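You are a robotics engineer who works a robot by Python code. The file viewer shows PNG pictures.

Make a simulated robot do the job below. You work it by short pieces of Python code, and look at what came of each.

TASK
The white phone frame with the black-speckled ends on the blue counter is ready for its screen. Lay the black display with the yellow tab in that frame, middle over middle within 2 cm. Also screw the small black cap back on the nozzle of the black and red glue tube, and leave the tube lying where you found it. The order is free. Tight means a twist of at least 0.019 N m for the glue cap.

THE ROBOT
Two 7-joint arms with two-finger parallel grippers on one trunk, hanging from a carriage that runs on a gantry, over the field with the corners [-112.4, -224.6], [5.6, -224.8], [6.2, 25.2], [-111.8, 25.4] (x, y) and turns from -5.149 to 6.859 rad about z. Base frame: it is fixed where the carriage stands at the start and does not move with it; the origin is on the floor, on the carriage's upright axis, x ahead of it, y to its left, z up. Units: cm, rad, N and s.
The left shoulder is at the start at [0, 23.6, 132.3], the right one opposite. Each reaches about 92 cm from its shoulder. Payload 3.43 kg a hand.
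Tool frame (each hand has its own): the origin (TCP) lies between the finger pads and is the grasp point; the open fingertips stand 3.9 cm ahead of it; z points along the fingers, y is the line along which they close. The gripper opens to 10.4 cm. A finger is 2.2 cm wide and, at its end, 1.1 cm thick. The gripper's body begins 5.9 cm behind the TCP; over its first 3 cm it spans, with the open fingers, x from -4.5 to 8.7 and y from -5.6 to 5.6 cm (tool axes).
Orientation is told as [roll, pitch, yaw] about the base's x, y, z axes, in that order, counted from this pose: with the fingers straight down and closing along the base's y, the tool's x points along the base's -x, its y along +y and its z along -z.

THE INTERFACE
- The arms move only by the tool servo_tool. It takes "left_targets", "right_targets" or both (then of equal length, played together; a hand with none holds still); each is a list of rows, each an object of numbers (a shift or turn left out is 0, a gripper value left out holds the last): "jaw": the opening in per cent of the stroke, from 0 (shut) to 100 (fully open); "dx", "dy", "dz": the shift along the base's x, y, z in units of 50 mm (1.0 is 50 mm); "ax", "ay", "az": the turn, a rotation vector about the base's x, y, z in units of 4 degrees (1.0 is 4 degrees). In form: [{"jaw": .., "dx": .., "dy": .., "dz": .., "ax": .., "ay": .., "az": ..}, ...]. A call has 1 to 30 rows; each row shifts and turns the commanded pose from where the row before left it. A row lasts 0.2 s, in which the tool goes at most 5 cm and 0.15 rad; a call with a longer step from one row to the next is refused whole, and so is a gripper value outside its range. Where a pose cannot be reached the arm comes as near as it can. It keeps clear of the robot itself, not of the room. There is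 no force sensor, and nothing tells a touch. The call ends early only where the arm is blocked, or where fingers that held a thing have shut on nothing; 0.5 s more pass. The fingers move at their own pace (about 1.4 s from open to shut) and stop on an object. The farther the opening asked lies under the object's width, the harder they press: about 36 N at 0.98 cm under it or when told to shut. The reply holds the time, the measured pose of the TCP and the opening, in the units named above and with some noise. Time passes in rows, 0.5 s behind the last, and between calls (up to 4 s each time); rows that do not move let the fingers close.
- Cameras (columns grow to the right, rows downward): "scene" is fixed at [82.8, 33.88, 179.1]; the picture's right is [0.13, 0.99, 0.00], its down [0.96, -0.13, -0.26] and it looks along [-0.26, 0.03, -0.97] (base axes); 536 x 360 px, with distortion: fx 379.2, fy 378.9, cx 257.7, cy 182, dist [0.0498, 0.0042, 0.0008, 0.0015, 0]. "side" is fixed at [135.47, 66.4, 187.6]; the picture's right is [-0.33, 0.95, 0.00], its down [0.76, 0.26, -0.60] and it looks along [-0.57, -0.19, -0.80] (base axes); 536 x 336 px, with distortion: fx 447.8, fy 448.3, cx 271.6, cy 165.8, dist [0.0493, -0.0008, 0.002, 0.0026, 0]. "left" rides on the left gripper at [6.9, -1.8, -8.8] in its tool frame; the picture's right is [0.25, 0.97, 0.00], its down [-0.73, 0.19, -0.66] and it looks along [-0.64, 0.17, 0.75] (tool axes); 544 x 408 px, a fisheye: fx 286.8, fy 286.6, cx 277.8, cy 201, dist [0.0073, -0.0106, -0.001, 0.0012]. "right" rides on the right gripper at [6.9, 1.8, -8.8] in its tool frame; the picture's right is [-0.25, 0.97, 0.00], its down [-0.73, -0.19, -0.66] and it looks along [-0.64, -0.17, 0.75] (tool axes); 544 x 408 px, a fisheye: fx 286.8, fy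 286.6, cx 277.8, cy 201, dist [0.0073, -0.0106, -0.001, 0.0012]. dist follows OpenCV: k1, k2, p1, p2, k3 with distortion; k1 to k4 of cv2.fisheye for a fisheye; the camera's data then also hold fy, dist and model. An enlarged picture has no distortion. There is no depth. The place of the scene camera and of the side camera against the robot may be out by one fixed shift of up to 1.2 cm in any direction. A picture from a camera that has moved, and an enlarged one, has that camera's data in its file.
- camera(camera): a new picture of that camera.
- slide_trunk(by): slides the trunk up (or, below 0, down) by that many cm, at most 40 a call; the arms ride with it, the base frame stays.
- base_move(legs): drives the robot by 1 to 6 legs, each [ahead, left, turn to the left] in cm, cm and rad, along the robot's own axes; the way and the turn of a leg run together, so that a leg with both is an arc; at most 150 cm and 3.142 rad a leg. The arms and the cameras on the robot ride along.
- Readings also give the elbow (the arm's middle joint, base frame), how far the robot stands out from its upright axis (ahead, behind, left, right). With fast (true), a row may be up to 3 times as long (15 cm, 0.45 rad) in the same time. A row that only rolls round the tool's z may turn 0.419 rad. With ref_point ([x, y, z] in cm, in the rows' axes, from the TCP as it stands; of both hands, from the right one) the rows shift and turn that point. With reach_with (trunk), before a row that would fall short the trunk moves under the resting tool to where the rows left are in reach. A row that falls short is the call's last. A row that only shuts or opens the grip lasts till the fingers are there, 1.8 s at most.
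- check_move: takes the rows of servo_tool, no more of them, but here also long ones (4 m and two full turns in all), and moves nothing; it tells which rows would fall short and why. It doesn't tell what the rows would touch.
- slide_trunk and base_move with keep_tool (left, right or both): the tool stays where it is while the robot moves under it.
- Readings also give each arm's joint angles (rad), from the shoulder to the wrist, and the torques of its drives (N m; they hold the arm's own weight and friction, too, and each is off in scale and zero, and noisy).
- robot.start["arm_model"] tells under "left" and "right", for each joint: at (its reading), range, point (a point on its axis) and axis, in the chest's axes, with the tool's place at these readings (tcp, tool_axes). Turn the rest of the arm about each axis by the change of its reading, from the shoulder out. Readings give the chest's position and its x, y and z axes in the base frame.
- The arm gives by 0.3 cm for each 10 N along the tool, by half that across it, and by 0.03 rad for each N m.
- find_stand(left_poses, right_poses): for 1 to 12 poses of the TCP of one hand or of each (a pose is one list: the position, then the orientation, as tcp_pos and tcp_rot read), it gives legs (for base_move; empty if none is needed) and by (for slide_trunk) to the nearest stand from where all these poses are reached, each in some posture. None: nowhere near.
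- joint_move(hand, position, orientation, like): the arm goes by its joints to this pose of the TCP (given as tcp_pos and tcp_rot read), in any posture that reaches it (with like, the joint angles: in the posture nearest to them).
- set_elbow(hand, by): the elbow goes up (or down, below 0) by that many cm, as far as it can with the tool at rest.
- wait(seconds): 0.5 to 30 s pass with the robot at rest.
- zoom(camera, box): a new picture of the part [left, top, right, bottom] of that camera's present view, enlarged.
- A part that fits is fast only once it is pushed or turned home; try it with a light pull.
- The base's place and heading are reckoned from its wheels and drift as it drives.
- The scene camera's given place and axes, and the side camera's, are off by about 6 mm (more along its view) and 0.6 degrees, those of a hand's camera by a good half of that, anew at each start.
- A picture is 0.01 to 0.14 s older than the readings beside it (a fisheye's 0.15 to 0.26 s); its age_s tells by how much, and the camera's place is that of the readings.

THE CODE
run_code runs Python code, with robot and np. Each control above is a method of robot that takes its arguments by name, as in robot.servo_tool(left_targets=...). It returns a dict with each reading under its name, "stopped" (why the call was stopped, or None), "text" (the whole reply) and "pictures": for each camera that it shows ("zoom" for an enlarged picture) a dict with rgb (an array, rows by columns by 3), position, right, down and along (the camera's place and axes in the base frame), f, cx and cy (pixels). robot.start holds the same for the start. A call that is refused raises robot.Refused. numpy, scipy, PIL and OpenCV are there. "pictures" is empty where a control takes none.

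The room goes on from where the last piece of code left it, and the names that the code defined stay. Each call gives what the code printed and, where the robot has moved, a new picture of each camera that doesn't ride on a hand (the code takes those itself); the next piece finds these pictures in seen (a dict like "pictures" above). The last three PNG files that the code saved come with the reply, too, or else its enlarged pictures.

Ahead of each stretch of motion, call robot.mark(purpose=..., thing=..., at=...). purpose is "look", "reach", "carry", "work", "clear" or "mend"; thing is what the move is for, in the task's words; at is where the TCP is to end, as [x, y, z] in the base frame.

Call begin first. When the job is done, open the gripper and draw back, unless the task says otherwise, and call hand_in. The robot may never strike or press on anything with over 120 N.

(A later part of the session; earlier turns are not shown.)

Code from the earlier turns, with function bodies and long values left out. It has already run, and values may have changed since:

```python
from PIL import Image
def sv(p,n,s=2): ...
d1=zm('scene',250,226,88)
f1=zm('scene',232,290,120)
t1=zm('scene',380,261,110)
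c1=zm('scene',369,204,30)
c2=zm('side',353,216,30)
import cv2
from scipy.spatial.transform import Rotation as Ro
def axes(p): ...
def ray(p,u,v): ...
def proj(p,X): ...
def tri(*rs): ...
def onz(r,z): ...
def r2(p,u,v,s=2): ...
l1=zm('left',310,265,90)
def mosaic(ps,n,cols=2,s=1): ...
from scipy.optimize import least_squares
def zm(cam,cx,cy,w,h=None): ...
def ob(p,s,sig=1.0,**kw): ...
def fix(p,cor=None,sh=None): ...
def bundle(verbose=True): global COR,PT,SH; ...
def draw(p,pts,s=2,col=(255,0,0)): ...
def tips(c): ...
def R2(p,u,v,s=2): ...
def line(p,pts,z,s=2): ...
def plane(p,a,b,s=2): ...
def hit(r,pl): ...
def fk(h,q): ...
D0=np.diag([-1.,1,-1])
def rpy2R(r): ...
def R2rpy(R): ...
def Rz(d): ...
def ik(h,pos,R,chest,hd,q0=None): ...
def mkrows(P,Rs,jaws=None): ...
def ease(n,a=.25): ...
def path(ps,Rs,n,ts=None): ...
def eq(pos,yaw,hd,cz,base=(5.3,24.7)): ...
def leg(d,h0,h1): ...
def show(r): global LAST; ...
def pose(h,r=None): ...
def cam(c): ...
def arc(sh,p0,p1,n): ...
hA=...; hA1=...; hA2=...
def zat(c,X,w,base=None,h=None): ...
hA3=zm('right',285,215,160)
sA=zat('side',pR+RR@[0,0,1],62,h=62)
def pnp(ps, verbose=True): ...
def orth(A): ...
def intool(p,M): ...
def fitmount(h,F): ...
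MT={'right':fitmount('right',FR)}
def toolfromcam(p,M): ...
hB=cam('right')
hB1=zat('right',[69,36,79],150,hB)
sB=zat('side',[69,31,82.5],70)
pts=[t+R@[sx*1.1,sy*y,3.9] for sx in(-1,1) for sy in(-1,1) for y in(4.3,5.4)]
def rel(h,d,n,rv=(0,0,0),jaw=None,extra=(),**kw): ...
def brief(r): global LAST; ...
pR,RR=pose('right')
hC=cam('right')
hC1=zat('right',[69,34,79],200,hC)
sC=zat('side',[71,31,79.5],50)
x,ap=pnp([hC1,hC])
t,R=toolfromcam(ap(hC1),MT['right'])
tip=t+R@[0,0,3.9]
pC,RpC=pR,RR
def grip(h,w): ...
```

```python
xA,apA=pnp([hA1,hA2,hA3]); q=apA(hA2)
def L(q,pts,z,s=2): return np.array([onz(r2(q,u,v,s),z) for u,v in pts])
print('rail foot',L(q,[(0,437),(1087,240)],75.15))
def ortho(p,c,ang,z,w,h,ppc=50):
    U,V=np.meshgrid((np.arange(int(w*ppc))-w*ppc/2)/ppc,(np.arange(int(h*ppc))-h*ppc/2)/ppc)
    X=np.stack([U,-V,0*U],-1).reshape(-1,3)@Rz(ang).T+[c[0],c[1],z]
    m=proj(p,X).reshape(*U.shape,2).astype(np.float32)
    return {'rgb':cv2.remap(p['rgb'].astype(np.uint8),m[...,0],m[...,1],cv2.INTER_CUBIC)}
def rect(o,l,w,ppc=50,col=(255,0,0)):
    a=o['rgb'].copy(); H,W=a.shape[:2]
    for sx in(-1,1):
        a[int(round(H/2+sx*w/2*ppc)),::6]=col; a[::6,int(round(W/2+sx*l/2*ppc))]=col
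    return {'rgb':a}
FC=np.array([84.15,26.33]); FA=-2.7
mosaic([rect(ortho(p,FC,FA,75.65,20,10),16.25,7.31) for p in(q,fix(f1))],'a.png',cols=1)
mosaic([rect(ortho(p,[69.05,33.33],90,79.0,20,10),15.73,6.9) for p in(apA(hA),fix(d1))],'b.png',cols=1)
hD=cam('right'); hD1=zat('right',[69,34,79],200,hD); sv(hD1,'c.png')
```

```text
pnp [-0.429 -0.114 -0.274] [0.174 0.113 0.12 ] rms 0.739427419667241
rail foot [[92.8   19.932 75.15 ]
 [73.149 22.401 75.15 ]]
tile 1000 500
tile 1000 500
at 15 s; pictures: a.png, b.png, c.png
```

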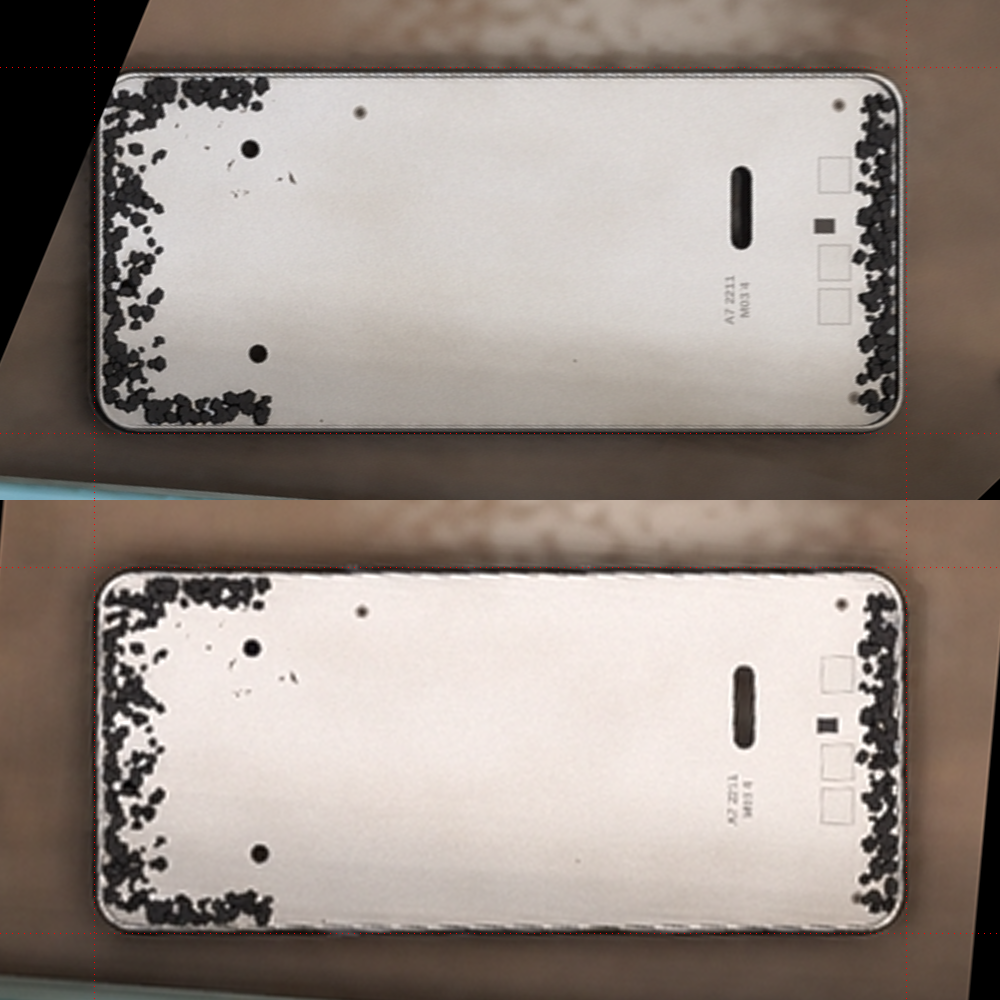

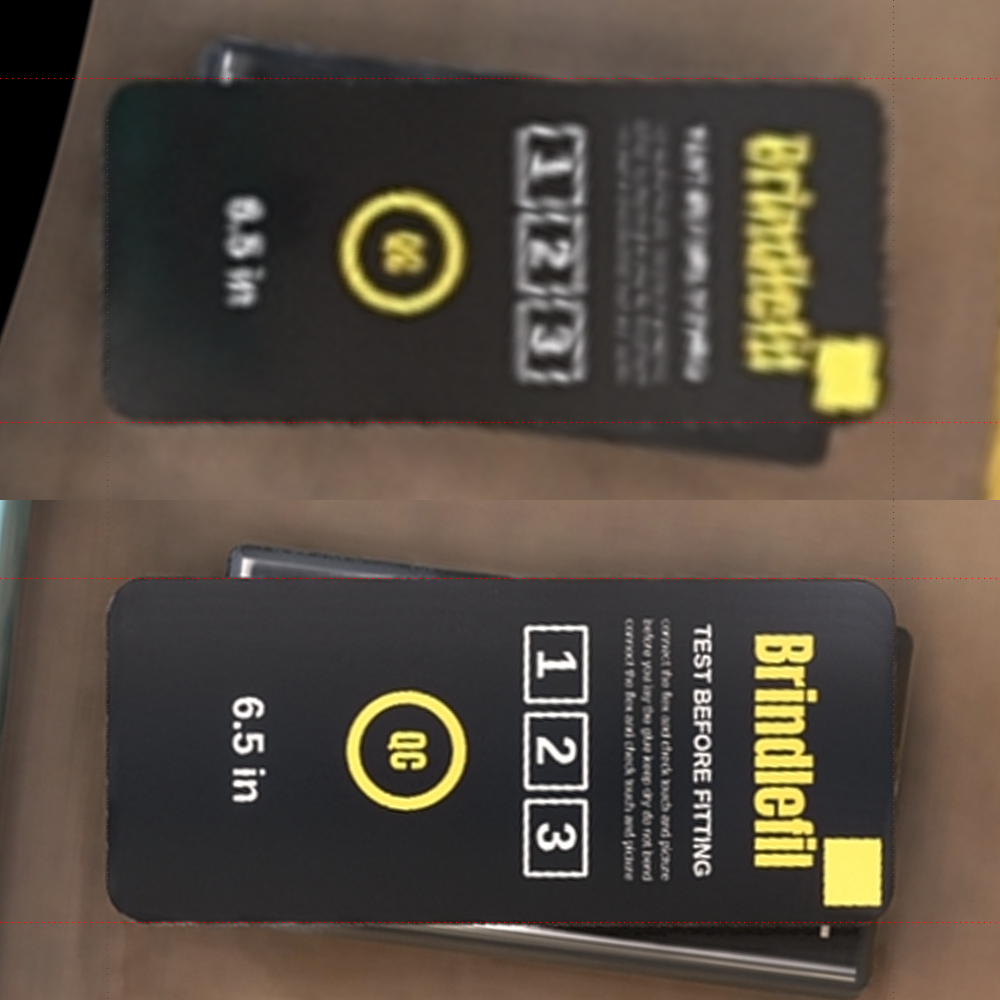

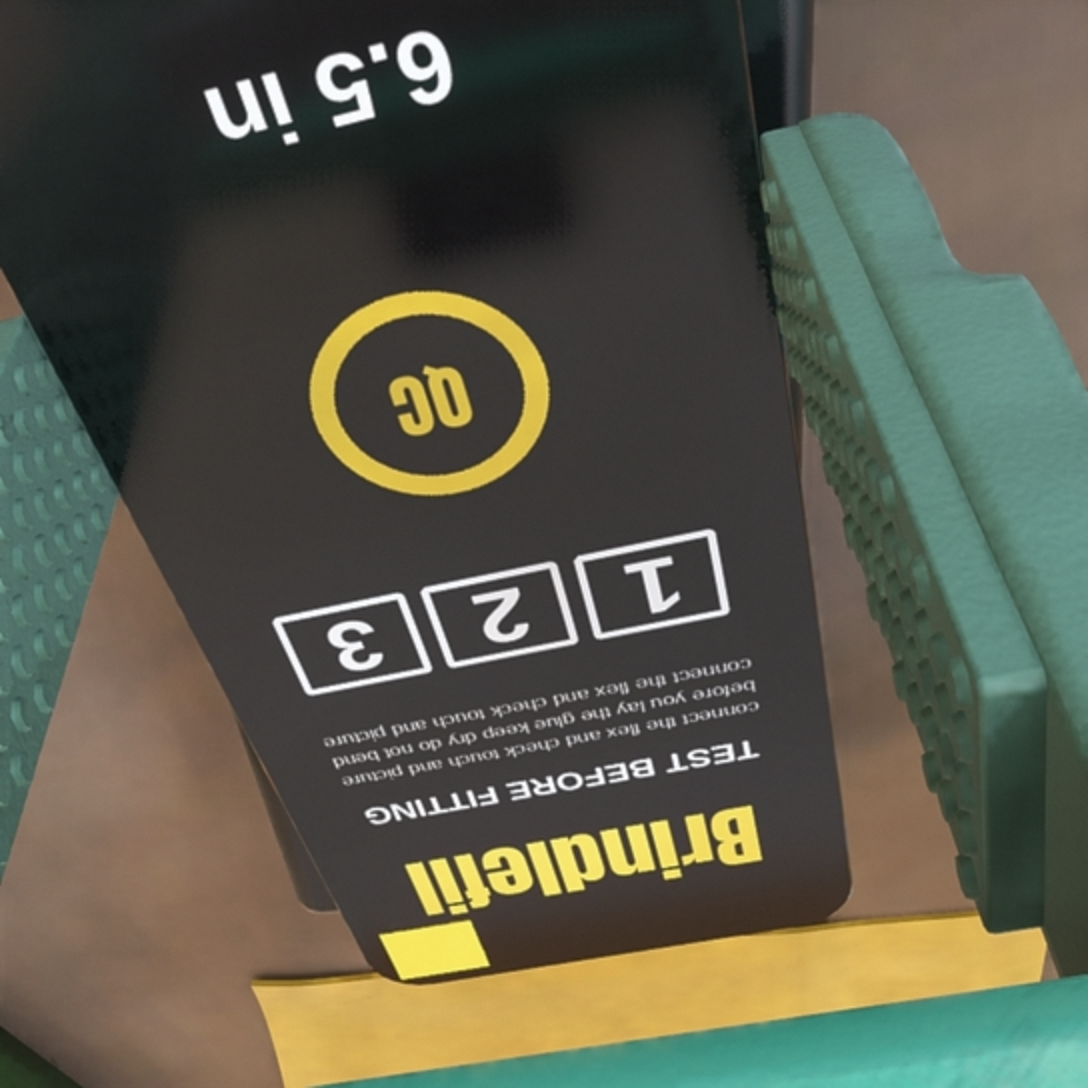

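```python
k1=zat('scene',[93,31,75.5],100); k2=zat('side',[93,31,75.5],110)
p0,R0=pose('right')
R1=Rz(177.0)@D0
P,Rs=path([p0,p0+[0,0,1.6],(73,30.4,86),(82,27.6,86),(86.45,26.45,84.4),(86.45,26.42,81.8)],[R0,R0,Rz(112)@D0,Rz(157)@D0,R1,R1],22,ts=[0,1.3,4.3,9.8,12.8,14.6])
rows=mkrows(P,Rs); ck=robot.check_move(right_targets=rows)['text']; print(ck, max(abs(w['az']) for w in rows)*4)
if ck.startswith('every'):
    robot.mark(purpose='carry',thing='black display with the yellow tab',at=[86.45,26.42,79.6])
    r=robot.servo_tool(right_targets=rows); brief(r)
sv(k1,'a.png'); sv(k2,'b.png')
```

```text
every row is in reach 7.219780219780225
t 19.5 stopped None chest [5.44, 24.43, 122.28]
left [-2.29, 72.35, 95.45] [0.001, 0.001, 1.191] w 10.39 q [0.033, -0.576, 1.539, 1.096, 1.85, 2.855, 1.817] tq [-0.6, 10.08, 15.85, 8.5, 0.14, 0.01, 0.08] el [-14.13, 39.32, 102.82]
right [86.38, 26.52, 81.86] [-0.002, 0.008, 3.092] w 6.9 q [1.011, 0.361, 0.773, 0.524, 2.468, 2.025, -0.443] tq [0.6, 18.93, 15.54, 12.6, -0.12, 0.09, -0.03] el [49.04, 20.0, 103.99]
at 19 s; pictures: scene, side, a.png, b.png
```

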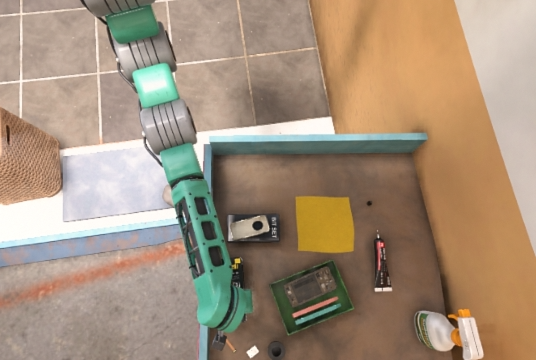

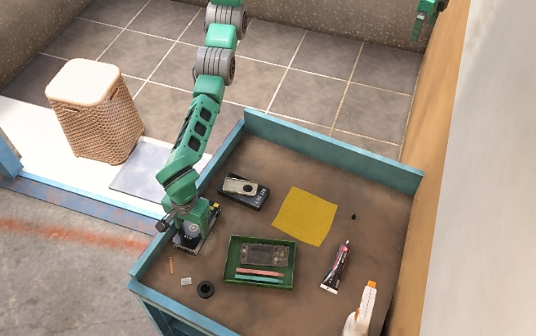

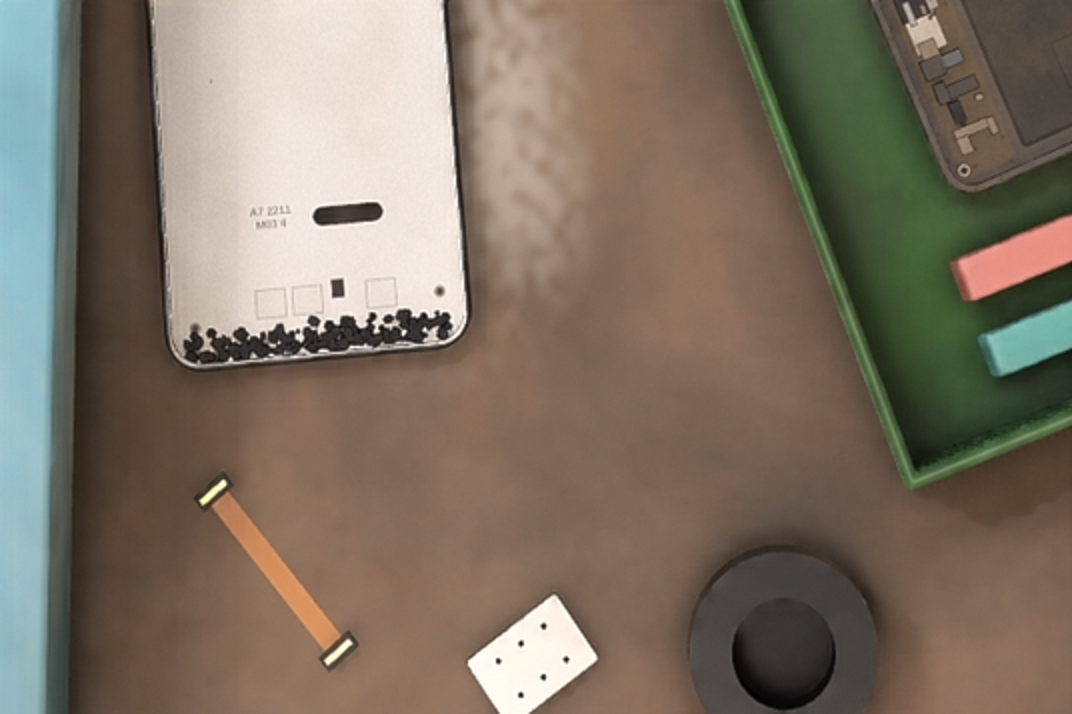

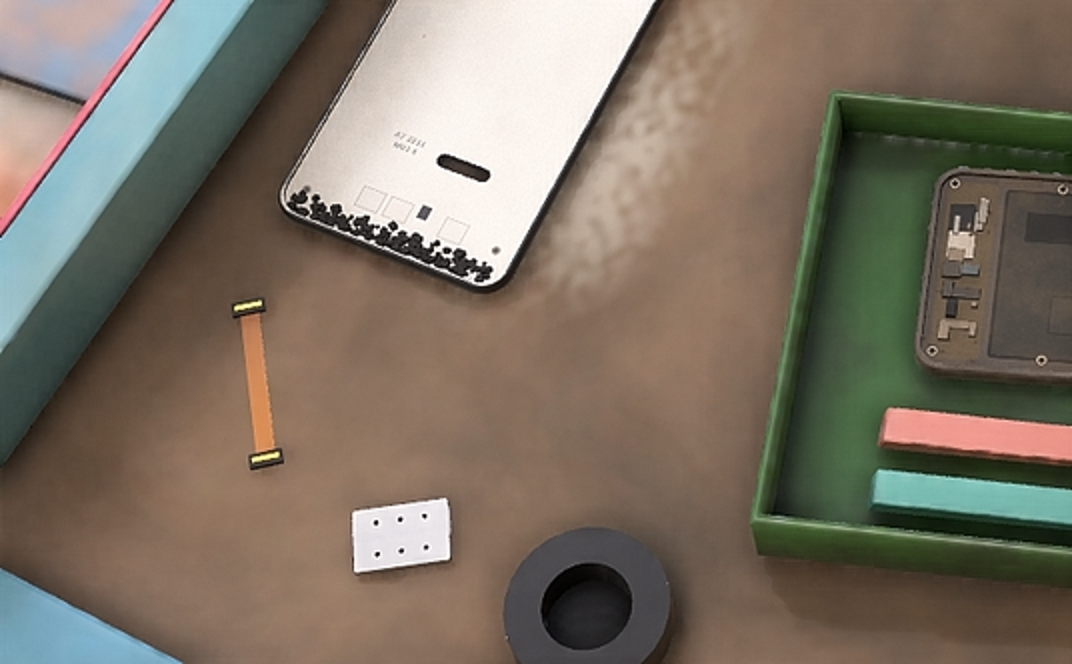

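```python
hE=cam('right'); hE1=zm('right',*proj(hD,[69,34,79])[0],200)
sE=zat('side',[86,26.3,77],90); cE=zat('scene',[84,26.3,77],120)
sv(hE,'a.png'); sv(sE,'b.png'); sv(cE,'c.png')
print(np.abs(hE1['rgb'][140:480,130:380].astype(float)-hD1['rgb'][140:480,130:380]).mean(), cv2.phaseCorrelate(hE1['rgb'][140:480,130:380,0].astype(np.float32),hD1['rgb'][140:480,130:380,0].astype(np.float32)))
```

```text
38.53307843137255 ((-0.01657577075941674, -0.06896822189514751), 0.8800976370917426)
at 19 s; pictures: a.png, b.png, c.png
```

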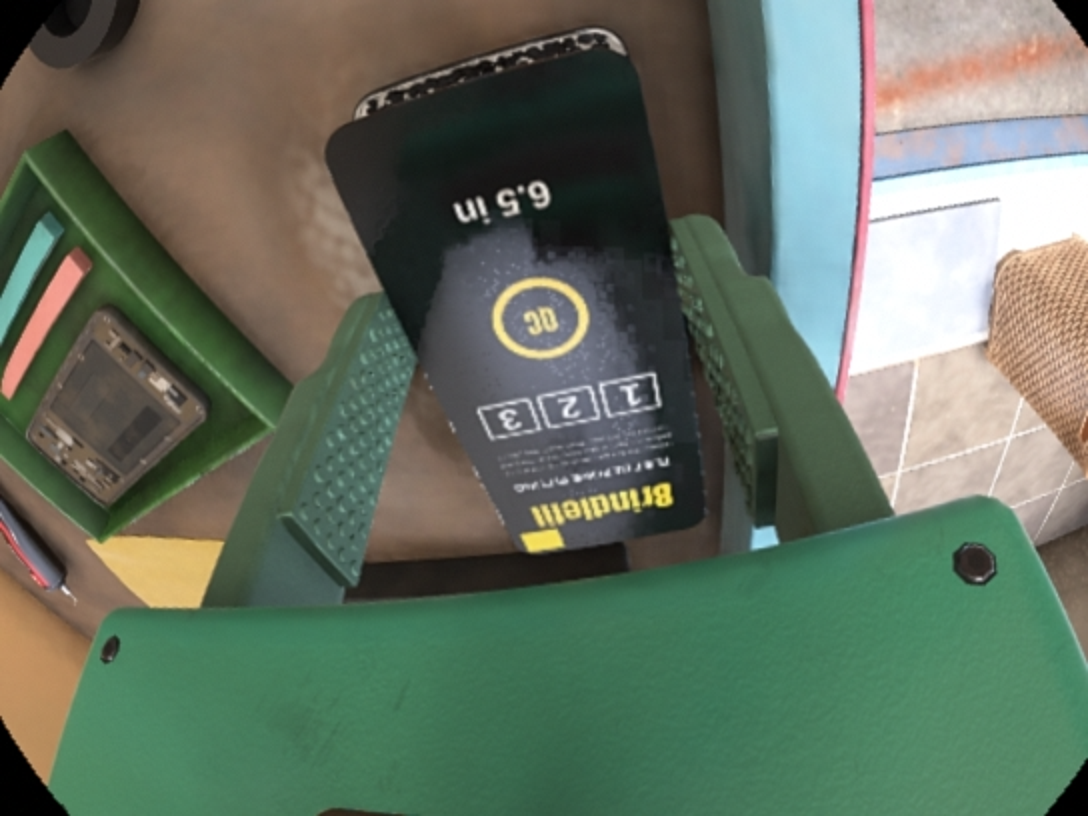

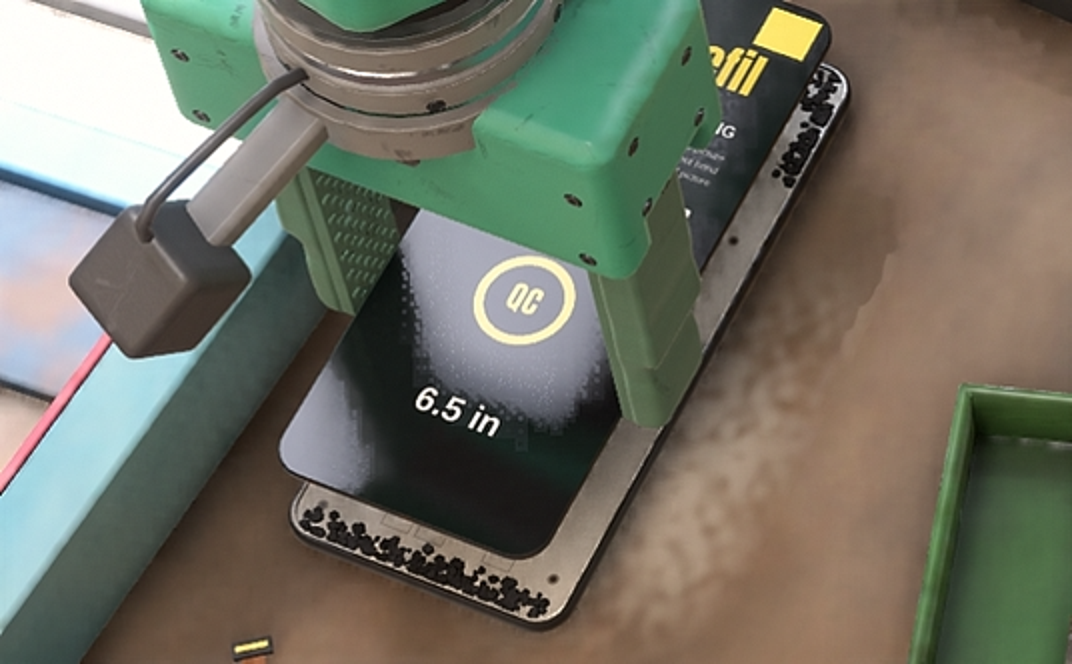

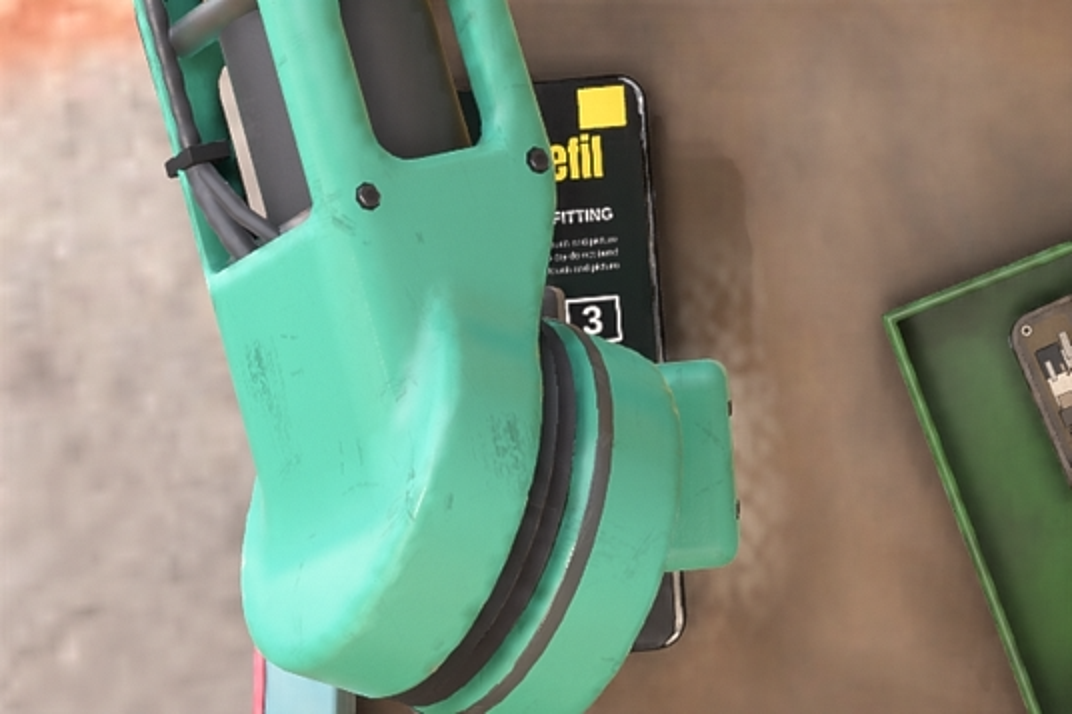

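```python
DC=np.array([69.05,33.33,79.0])
DM={k:onz(R2(d1,*uv),79.0)-DC for k,uv in dict(QC=(445,382),tabA=(896,463),tabB=(836,410),box3=(567,483)).items()}
def fitdisp(O,z0):
    def res(x):
        R=Ro.from_euler('xyz',[x[4],x[5],0]).as_matrix()@Rz(x[3])
        return np.r_[np.ravel([proj(fix(p),x[:3]+R@DM[k])[0]-[(u+.5)/2-.5,(v+.5)/2-.5] for p,k,u,v in O])/.5,x[4:]/.01]
    s=least_squares(res,[84,26.3,z0,87.3,0,0]); print(s.x,s.fun); return s.x
xd=fitdisp([(sE,'QC',524,300),(sE,'tabA',821,28),(sE,'tabB',754,41),(cE,'tabA',623,85),(cE,'tabB',580,128),(cE,'box3',622,341)],78.5)
pR,RR=pose('right'); print('tilt by readings',Ro.from_matrix(RR@RpC.T).as_euler('zyx'), (RR@RpC.T)[:,2])
mosaic([rect(ortho(fix(p),FC,FA,xd[2],20,10),15.73,6.87) for p in(sE,cE)],'a.png',cols=1)
mosaic([rect(ortho(fix(p),FC,FA,75.65,20,10),16.2,7.25) for p in(sE,cE)],'b.png',cols=1)
```

```text
[84.131 26.3   78.487 87.014 -0.009 -0.01 ] [-0.417  0.339  1.997 -2.957 -0.724  2.58  -0.386  0.079 -0.06   0.288 -0.421  0.104 -0.923 -0.995]
tilt by readings [ 1.526 -0.012  0.005] [-0.012 -0.005  1.   ]
tile 1000 500
tile 1000 500
at 19 s; pictures: a.png, b.png
```

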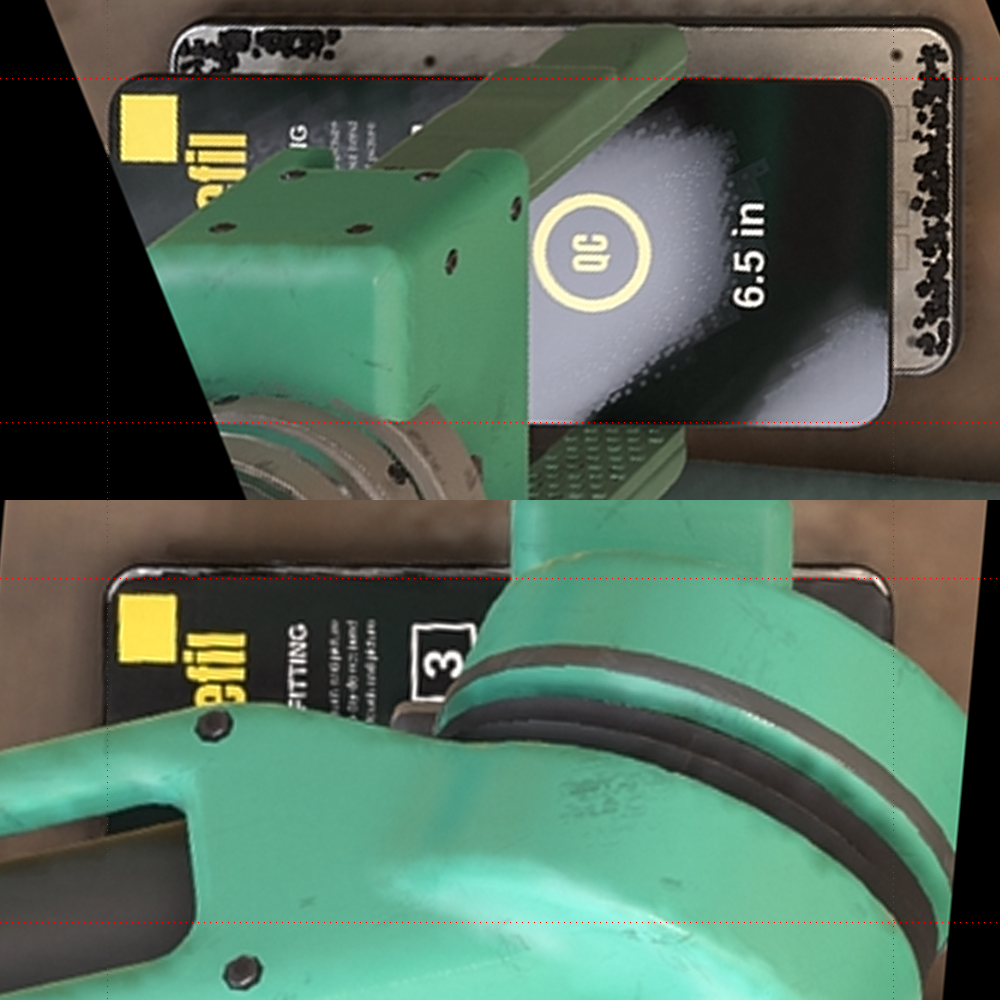

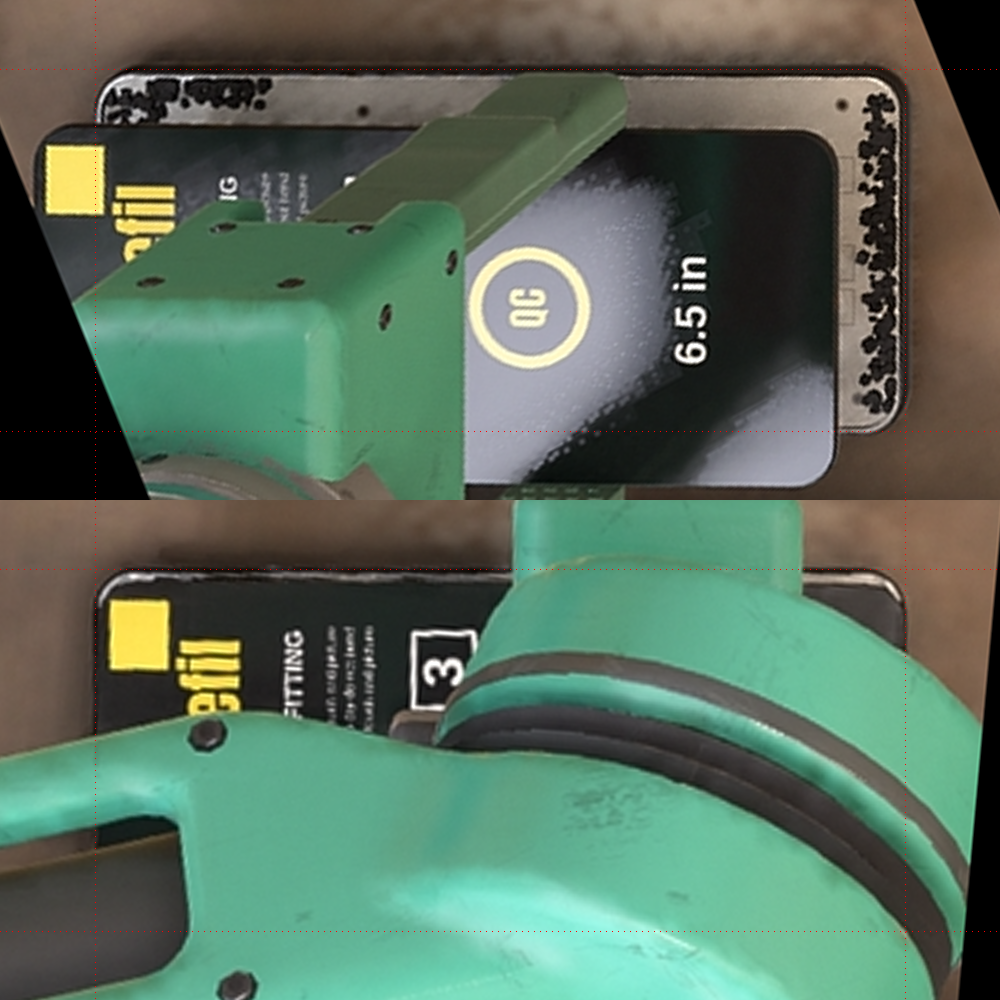

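```python
r=rel('right',[.05,.01,-2.24],5,rv=[.006,.01,.003])
sF=zat('side',[86,26.3,77],90); cF=zat('scene',[84,26.3,77],120)
mosaic([rect(ortho(fix(p),FC,FA,76.25,20,10),15.73,6.87) for p in(sF,cF)],'a.png',cols=1)
sv(sF,'b.png')
```

```text
t 20.9 stopped None chest [5.43, 24.43, 122.28]
left [-2.3, 72.36, 95.46] [0.001, 0.001, 1.191] w 10.39 q [0.033, -0.576, 1.539, 1.096, 1.85, 2.855, 1.817] tq [-0.18, 9.97, 16.09, 8.26, 0.23, 0.02, 0.08] el [-14.13, 39.32, 102.82]
right [86.43, 26.44, 79.55] [-0.012, -0.009, 3.098] w 6.9 q [1.016, 0.398, 0.705, 0.501, 2.51, 1.969, -0.428] tq [1.16, 19.09, 15.44, 12.22, -0.06, 0.24, -0.1] el [49.51, 19.29, 103.22]
tile 1000 500
at 21 s; pictures: scene, side, a.png, b.png
```

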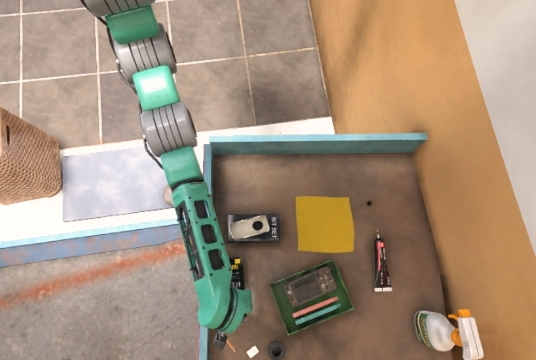

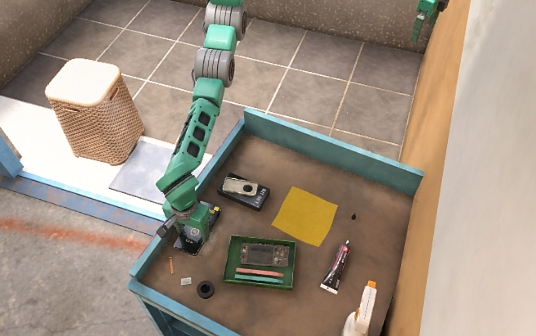

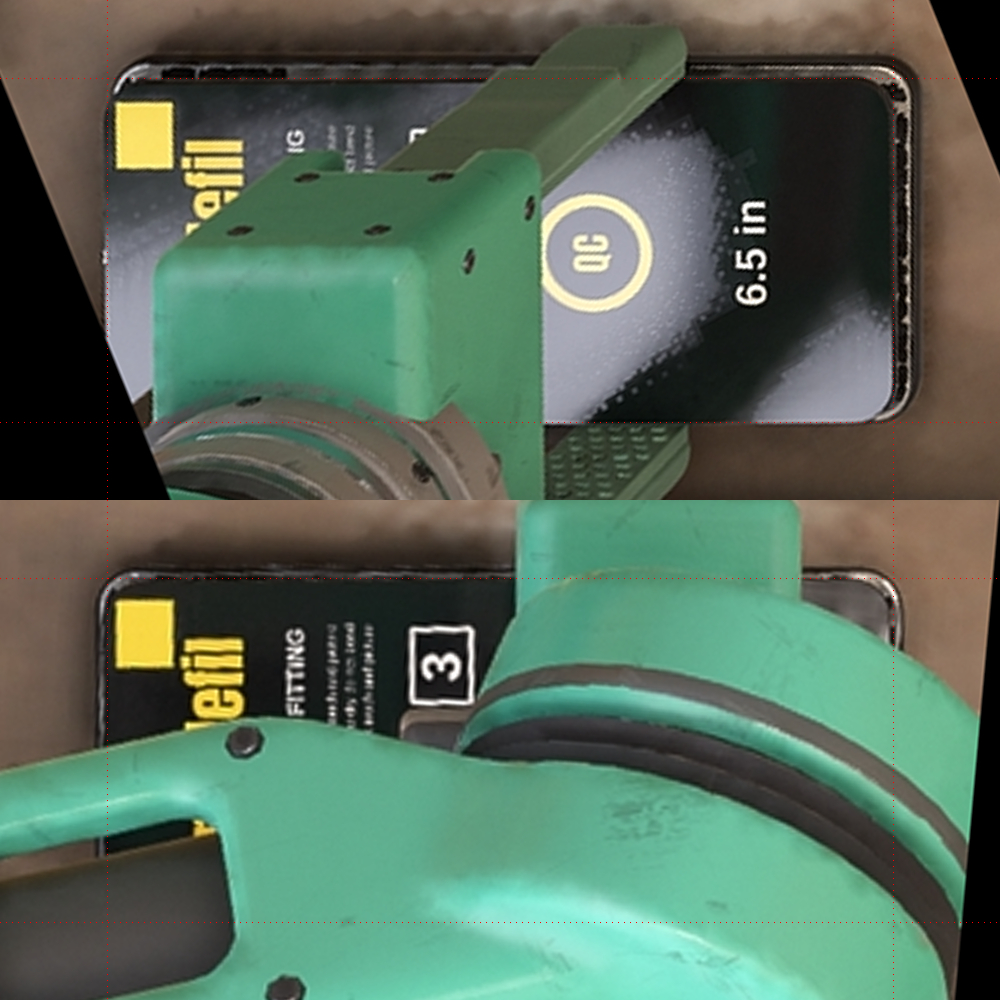

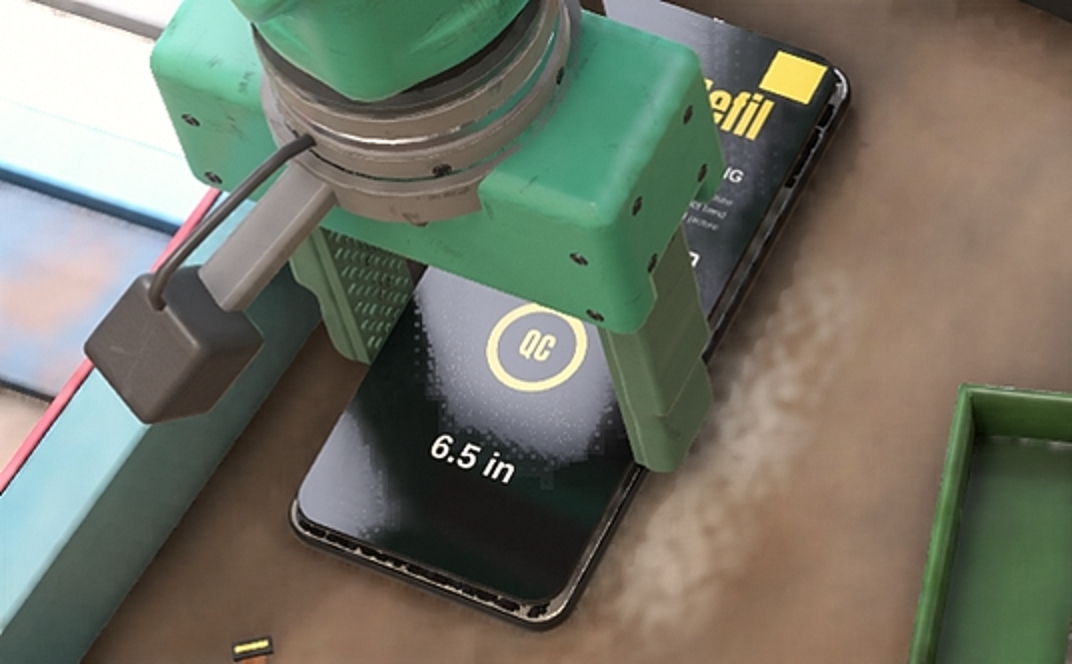

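```python
robot.mark(purpose='clear',thing='black display with the yellow tab',at=[86.4,26.5,86])
grip('right',7.35)
sF=zat('side',[86,26.3,77],90); cF=zat('scene',[84,26.3,77],120)
mosaic([rect(ortho(fix(p),FC,FA,75.85,20,10),15.73,6.87) for p in(sF,cF)],'a.png',cols=1)
sv(cam('right'),'b.png')
# cap size
for nm,p,pts,z in(('base',c2,[(241,556-357),(311,561-357)],75.3),('sh',c2,[(245,533-357),(315,538-357)],76.0),('top',c2,[(277,487-357),(310,489-357)],77.5)):
    a=line(p,pts,z,1); print(nm,a.mean(0),np.linalg.norm(a[0]-a[1]))
def cyl(c,prof,R=np.eye(3),n=24): return [np.array(c)+R@[r*np.cos(a),r*np.sin(a),z] for r,z in prof for a in np.linspace(0,2*np.pi,n,endpoint=False)]
prof=[(.64,0),(.64,.7),(.42,.95),(.28,2.3)]
pts=cyl([66.47,66.99,75.17],prof)
def crop(p,X,pts,hw=60,s=4):
    o=draw(p,pts,s)['rgb']; u,v=(proj(p,X)[0]*s).astype(int); return {'rgb':o[max(v-hw*s,0):v+hw*s,max(u-hw*s,0):u+hw*s]}
mosaic([crop(p,[66.47,67,76.3],pts) for p in(fix(c1),fix(c2),fix(l1),apA(hA3))],'c.png')
```

```text
t 21.9 stopped None chest [5.44, 24.43, 122.28]
left [-2.28, 72.35, 95.45] [0.001, 0.001, 1.191] w 10.39 q [0.033, -0.576, 1.539, 1.096, 1.85, 2.855, 1.817] tq [-0.38, 9.97, 15.93, 8.28, 0.13, 0.01, 0.1] el [-14.13, 39.32, 102.82]
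right [86.47, 26.42, 79.58] [-0.012, -0.009, 3.098] w 7.33 q [1.018, 0.4, 0.705, 0.499, 2.51, 1.969, -0.428] tq [0.94, 18.58, 14.85, 12.61, -0.02, 0.18, -0.08] el [49.51, 19.29, 103.22]
tile 1000 500
base [66.647 67.053 75.3  ] 1.2788298312810507
sh [66.581 67.007 76.   ] 1.273678765873738
top [66.461 67.003 77.5  ] 0.595341473241582
tile 480 480
at 22 s; pictures: scene, side, a.png, b.png, c.png
```

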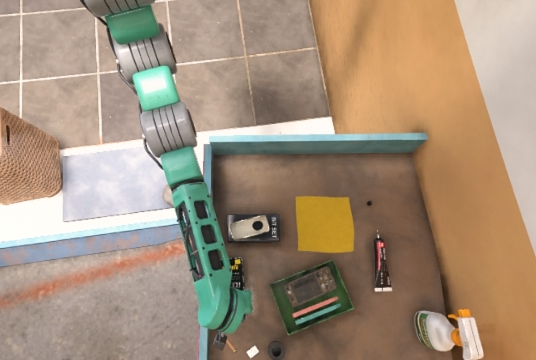

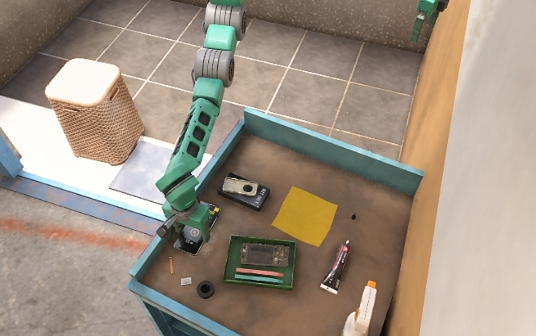

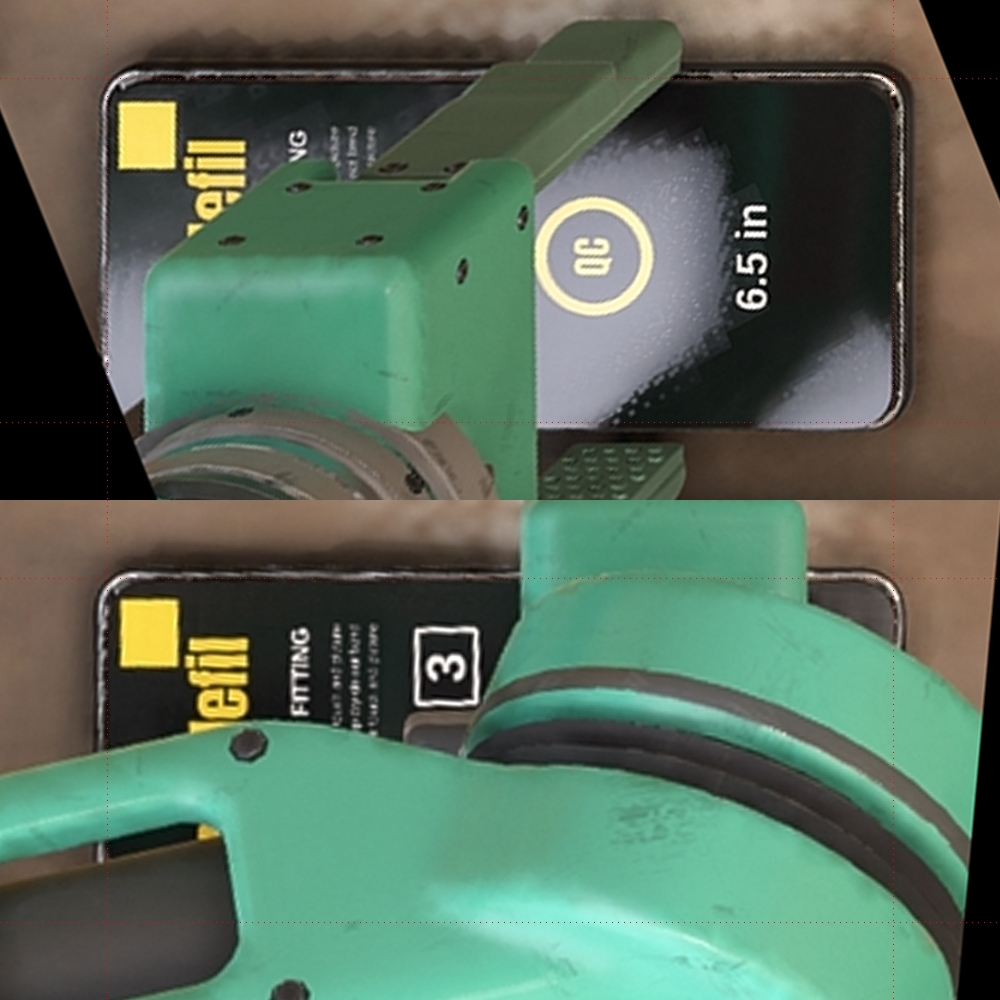

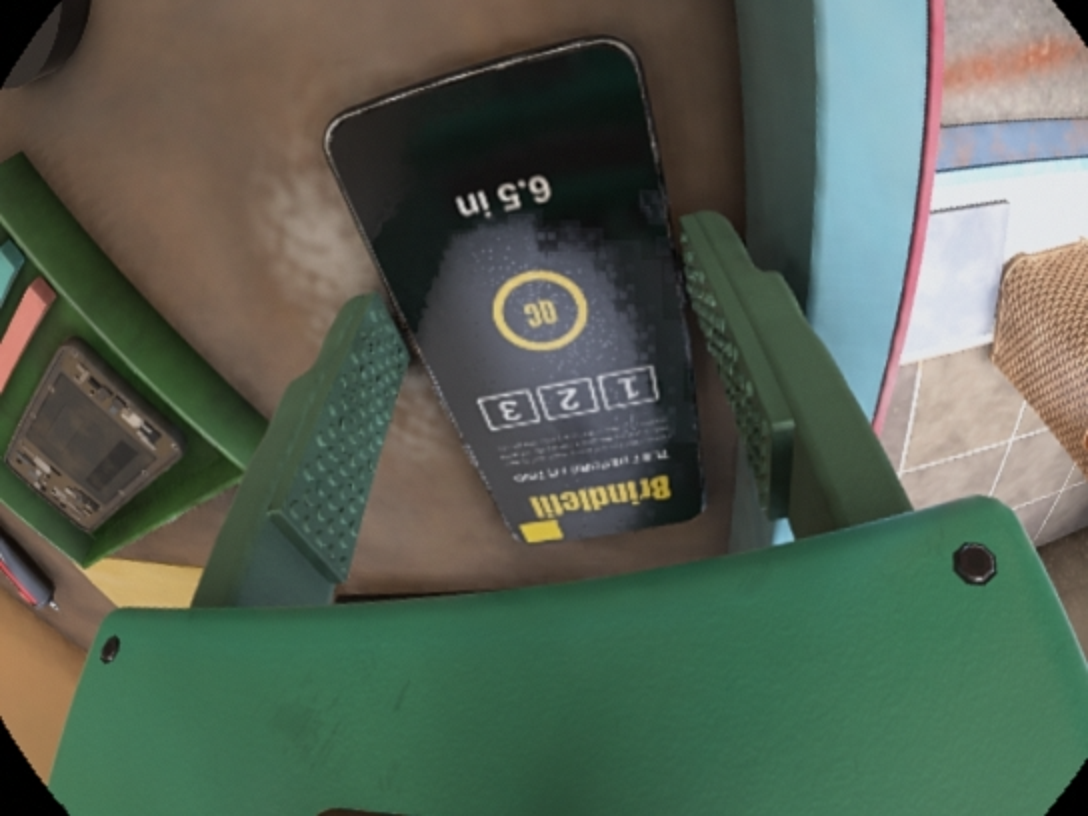

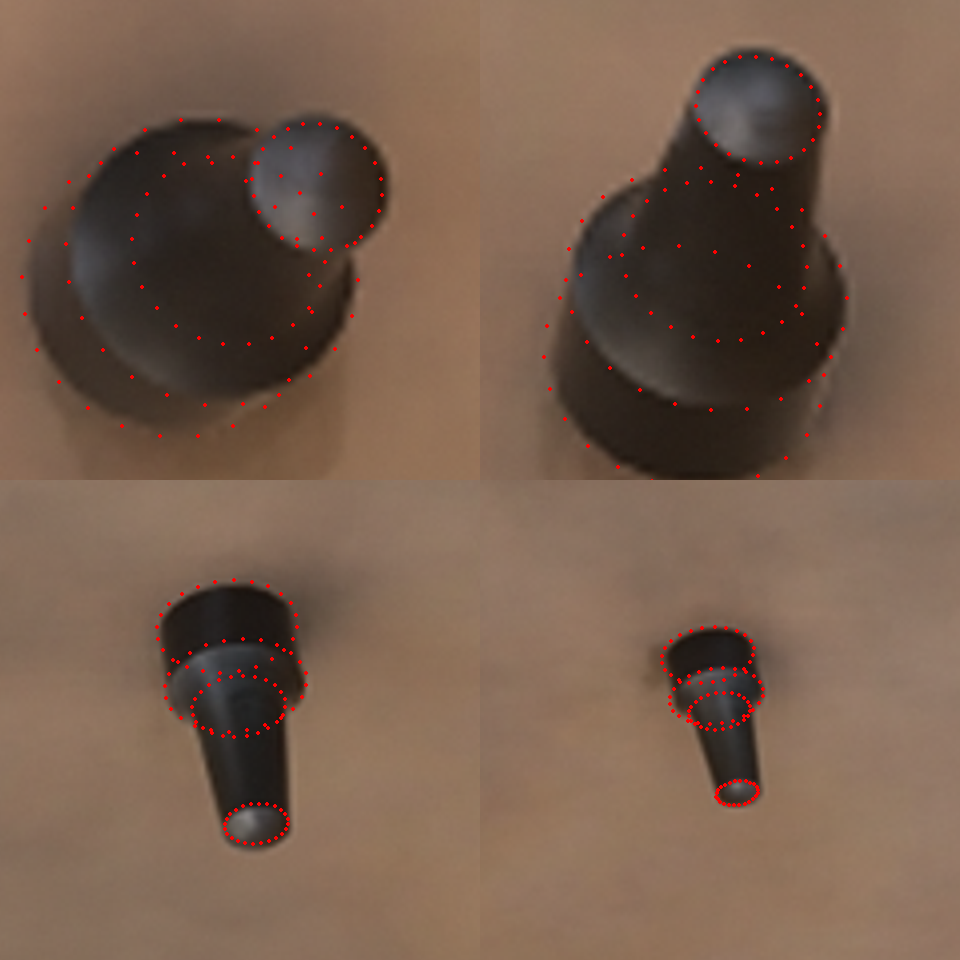

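```python
import itertools,time
TN=PT['needle']; TT=(PT['crimpL']+PT['crimpR'])/2; TA=(TN-TT)/np.linalg.norm(TN-TT)
print('tube axis',TA,np.degrees(np.arctan2(TA[1],TA[0])),np.degrees(np.arcsin(TA[2])),np.linalg.norm(TN-TT))
def along_axis(p,u,v,s=2):
    X,e=tri(r2(p,u,v,s),(TN,TA)); return round(float((TN-X)@TA),2),2*e[0]
for nm,uv in dict(noztop=(524,98),nozedge=(535,115),collar_top=(527,131),collaredge=(545,135),sh0=(548,138),sh1=(577,150),sh1l=(483,153),sh2=(583,165),sh2l=(476,168),w1=(592,260),w1l=(483,260),w2=(605,370),w2l=(490,370)).items(): print(nm,along_axis(fix(t1),*uv))
for nm,uv in dict(noztop=(597,913),collar_top=(560,914),sh0=(552,897),sh1=(540,870),sh2=(524,863)).items(): print(nm,along_axis(apA(hA3),*uv))
def frame_x(n,roll=0):
    n=np.array(n,float); z=np.array([0,0,-1.]); z=z-(z@n)*n; z/=np.linalg.norm(z)
    z=Ro.from_rotvec(n*np.radians(roll)).apply(z); return np.c_[n,np.cross(z,n),z]
def ndir(az,el): az,el=np.radians([az,el]); return np.array([np.cos(az)*np.cos(el),np.sin(az)*np.cos(el),np.sin(el)])
def frame_z(z,roll=0):
    x=np.array([0,0,1.]); x=x-(x@z)*z; x/=np.linalg.norm(x); x=Ro.from_rotvec(z*np.radians(roll)).apply(x); return np.c_[x,np.cross(z,x),z]
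CH=np.array([5.44,24.43,122.28]); HD=-28
qLg,e,_=ik('left',(78.3,66.8,79.6),frame_x(TA),CH,HD,q0=[.8,.8,.2,.5,2.5,1.9,2.1]); print('grasp',qLg,e)
for N,az,el in itertools.product([(58,36,98),(52,32,100)],[205,220,235,250],[15,30,45]):
    n=ndir(az,el); RL=frame_x(n); pL=np.array(N)-RL@[2.2,0,2.8]
    qL,eL,ptL=ik('left',pL,RL,CH,HD,q0=qLg)
    qR,eR,ptR=ik('right',np.array(N)+4*n,frame_z(-n),CH,HD,q0=[-.8,.5,.5,.6,2.2,1.5,-1.2])
    print(N,az,el,'L',qL[4:],eL,'elb',ptL[3].round(),'R',qR,eR,ptR[3].round())
```

```text
tube axis [-0.99   0.1    0.099] 174.21738389420798 5.678311536745387 15.65241701278305
noztop (0.97, 0.0)
nozedge (1.45, 0.26)
collar_top (1.88, 0.02)
collaredge (2.01, 0.48)
sh0 (2.09, 0.54)
sh1 (2.44, 1.28)
sh1l (2.43, 1.2)
sh2 (2.86, 1.4)
sh2l (2.84, 1.42)
w1 (5.43, 1.42)
w1l (5.35, 1.44)
w2 (8.38, 1.5)
w2l (8.32, 1.48)
noztop (0.86, 0.02)
collar_top (1.91, 0.0)
sh0 (2.13, 0.48)
sh1 (2.45, 1.22)
sh2 (2.91, 1.42)
grasp [ 0.811  1.26  -0.222  0.326  2.561  1.75   2.185] 0.04
(58, 36, 98) 205 15 L [2.285 2.508 2.702] 16.18 elb [ 48.  41. 127.] R [-0.978 -0.039  0.551  1.446  2.861  0.756 -0.115] 0.0 [ 4.  9. 94.]
(58, 36, 98) 205 30 L [2.168 2.782 2.432] 12.23 elb [ 49.  43. 126.] R [-0.975  0.066  0.638  1.357  2.763  1.193 -0.275] 0.0 [ 7. 10. 96.]
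(58, 36, 98) 205 45 L [2.202 2.862 2.348] 9.15 elb [ 49.  44. 123.] R [-0.971  0.238  0.703  1.163  2.643  1.573 -0.423] 0.0 [ 11.  12. 100.]
(58, 36, 98) 220 15 L [2.355 2.475 2.95 ] 17.26 elb [ 49.  42. 127.] R [-0.992  0.375 -0.227  1.921  2.862  0.95  -0.288] 6.98 [ 5.  9. 92.]
(58, 36, 98) 220 30 L [2.339 2.684 2.717] 13.87 elb [ 49.  45. 125.] R [-0.928  0.537 -0.227  1.869  2.862  1.417 -0.591] 3.78 [10. 11. 94.]
(58, 36, 98) 220 45 L [2.32  2.862 2.528] 10.71 elb [ 49.  46. 123.] R [-0.885  0.36   0.472  1.302  2.862  1.648 -0.755] 0.0 [13. 11. 99.]
(58, 36, 98) 235 15 L [2.299 2.597 3.002] 18.92 elb [ 49.  44. 128.] R [-0.987  0.447 -0.228  1.944  2.862  1.225 -0.535] 13.78 [ 7. 10. 93.]
(58, 36, 98) 235 30 L [2.497 2.581 3.   ] 15.96 elb [ 49.  46. 125.] R [-0.895  0.631 -0.228  1.833  2.862  1.686 -0.898] 8.94 [12. 11. 96.]
(58, 36, 98) 235 45 L [2.478 2.8   2.753] 13.21 elb [ 49.  48. 123.] R [-0.847  0.776 -0.227  1.648  2.862  1.889 -1.079] 3.14 [16. 12. 99.]
(58, 36, 98) 250 15 L [2.111 2.84  3.002] 21.4 elb [ 49.  45. 128.] R [-0.899  0.631 -0.228  1.889  2.862  1.783 -1.046] 19.32 [12. 11. 96.]
(58, 36, 98) 250 30 L [2.438 2.716 3.002] 18.89 elb [ 49.  48. 125.] R [-0.823  0.774 -0.228  1.708  2.862  2.043 -1.332] 12.64 [16. 11. 99.]
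(58, 36, 98) 250 45 L [2.675 2.672 3.002] 16.33 elb [ 49.  50. 123.] R [-0.806  0.88  -0.228  1.523  2.862  2.102 -1.436] 5.72 [ 18.  11. 101.]
(52, 32, 100) 205 15 L [2.16  2.686 2.666] 20.67 elb [ 48.  38. 128.] R [-0.96  -0.235  0.538  1.755  2.862  0.874 -0.184] 0.0 [-1.  6. 92.]
(52, 32, 100) 205 30 L [2.133 2.862 2.454] 17.16 elb [ 48.  40. 126.] R [-0.958 -0.134  0.661  1.655  2.733  1.34  -0.348] 0.0 [ 3.  8. 94.]
(52, 32, 100) 205 45 L [2.257 2.862 2.435] 14.67 elb [ 49.  41. 123.] R [-0.955  0.021  0.771  1.452  2.577  1.757 -0.519] 0.0 [ 7. 10. 97.]
(52, 32, 100) 220 15 L [2.239 2.641 2.927] 21.88 elb [ 48.  39. 128.] R [-0.97   0.217 -0.227  2.198  2.862  1.11  -0.377] 6.71 [ 1.  7. 90.]
(52, 32, 100) 220 30 L [2.21  2.862 2.649] 18.93 elb [ 49.  42. 126.] R [-0.884  0.39  -0.227  2.141  2.862  1.578 -0.677] 2.93 [ 6.  8. 92.]
(52, 32, 100) 220 45 L [2.365 2.862 2.605] 16.33 elb [ 49.  43. 123.] R [-0.855  0.032  0.791  1.409  2.822  1.78  -0.814] 0.0 [ 8.  9. 98.]
(52, 32, 100) 235 15 L [2.166 2.762 3.002] 23.48 elb [ 48.  40. 128.] R [-0.944  0.332 -0.228  2.204  2.862  1.456 -0.668] 13.1 [ 4.  8. 91.]
(52, 32, 100) 235 30 L [2.392 2.733 2.961] 21.15 elb [ 49.  43. 126.] R [-0.837  0.509 -0.228  2.085  2.862  1.879 -1.001] 7.64 [ 9.  9. 94.]
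(52, 32, 100) 235 45 L [2.455 2.862 2.764] 18.79 elb [ 49.  45. 123.] R [-0.787  0.625 -0.227  1.93   2.862  2.062 -1.162] 1.33 [13.  9. 96.]
(52, 32, 100) 250 15 L [2.1   2.862 3.002] 25.76 elb [ 48.  42. 128.] R [-0.807  0.566 -0.228  2.089  2.862  2.084 -1.242] 17.84 [11.  9. 95.]
(52, 32, 100) 250 30 L [2.331 2.851 3.002] 23.92 elb [ 49.  45. 126.] R [-0.746  0.666 -0.228  1.934  2.862  2.26  -1.455] 10.65 [14.  9. 97.]
(52, 32, 100) 250 45 L [2.622 2.76  3.002] 21.94 elb [ 49.  47. 123.] R [-0.74   0.733 -0.227  1.799  2.862  2.285 -1.52 ] 3.36 [16.  9. 98.]
at 22 s; pictures: none, as the robot has not moved
```

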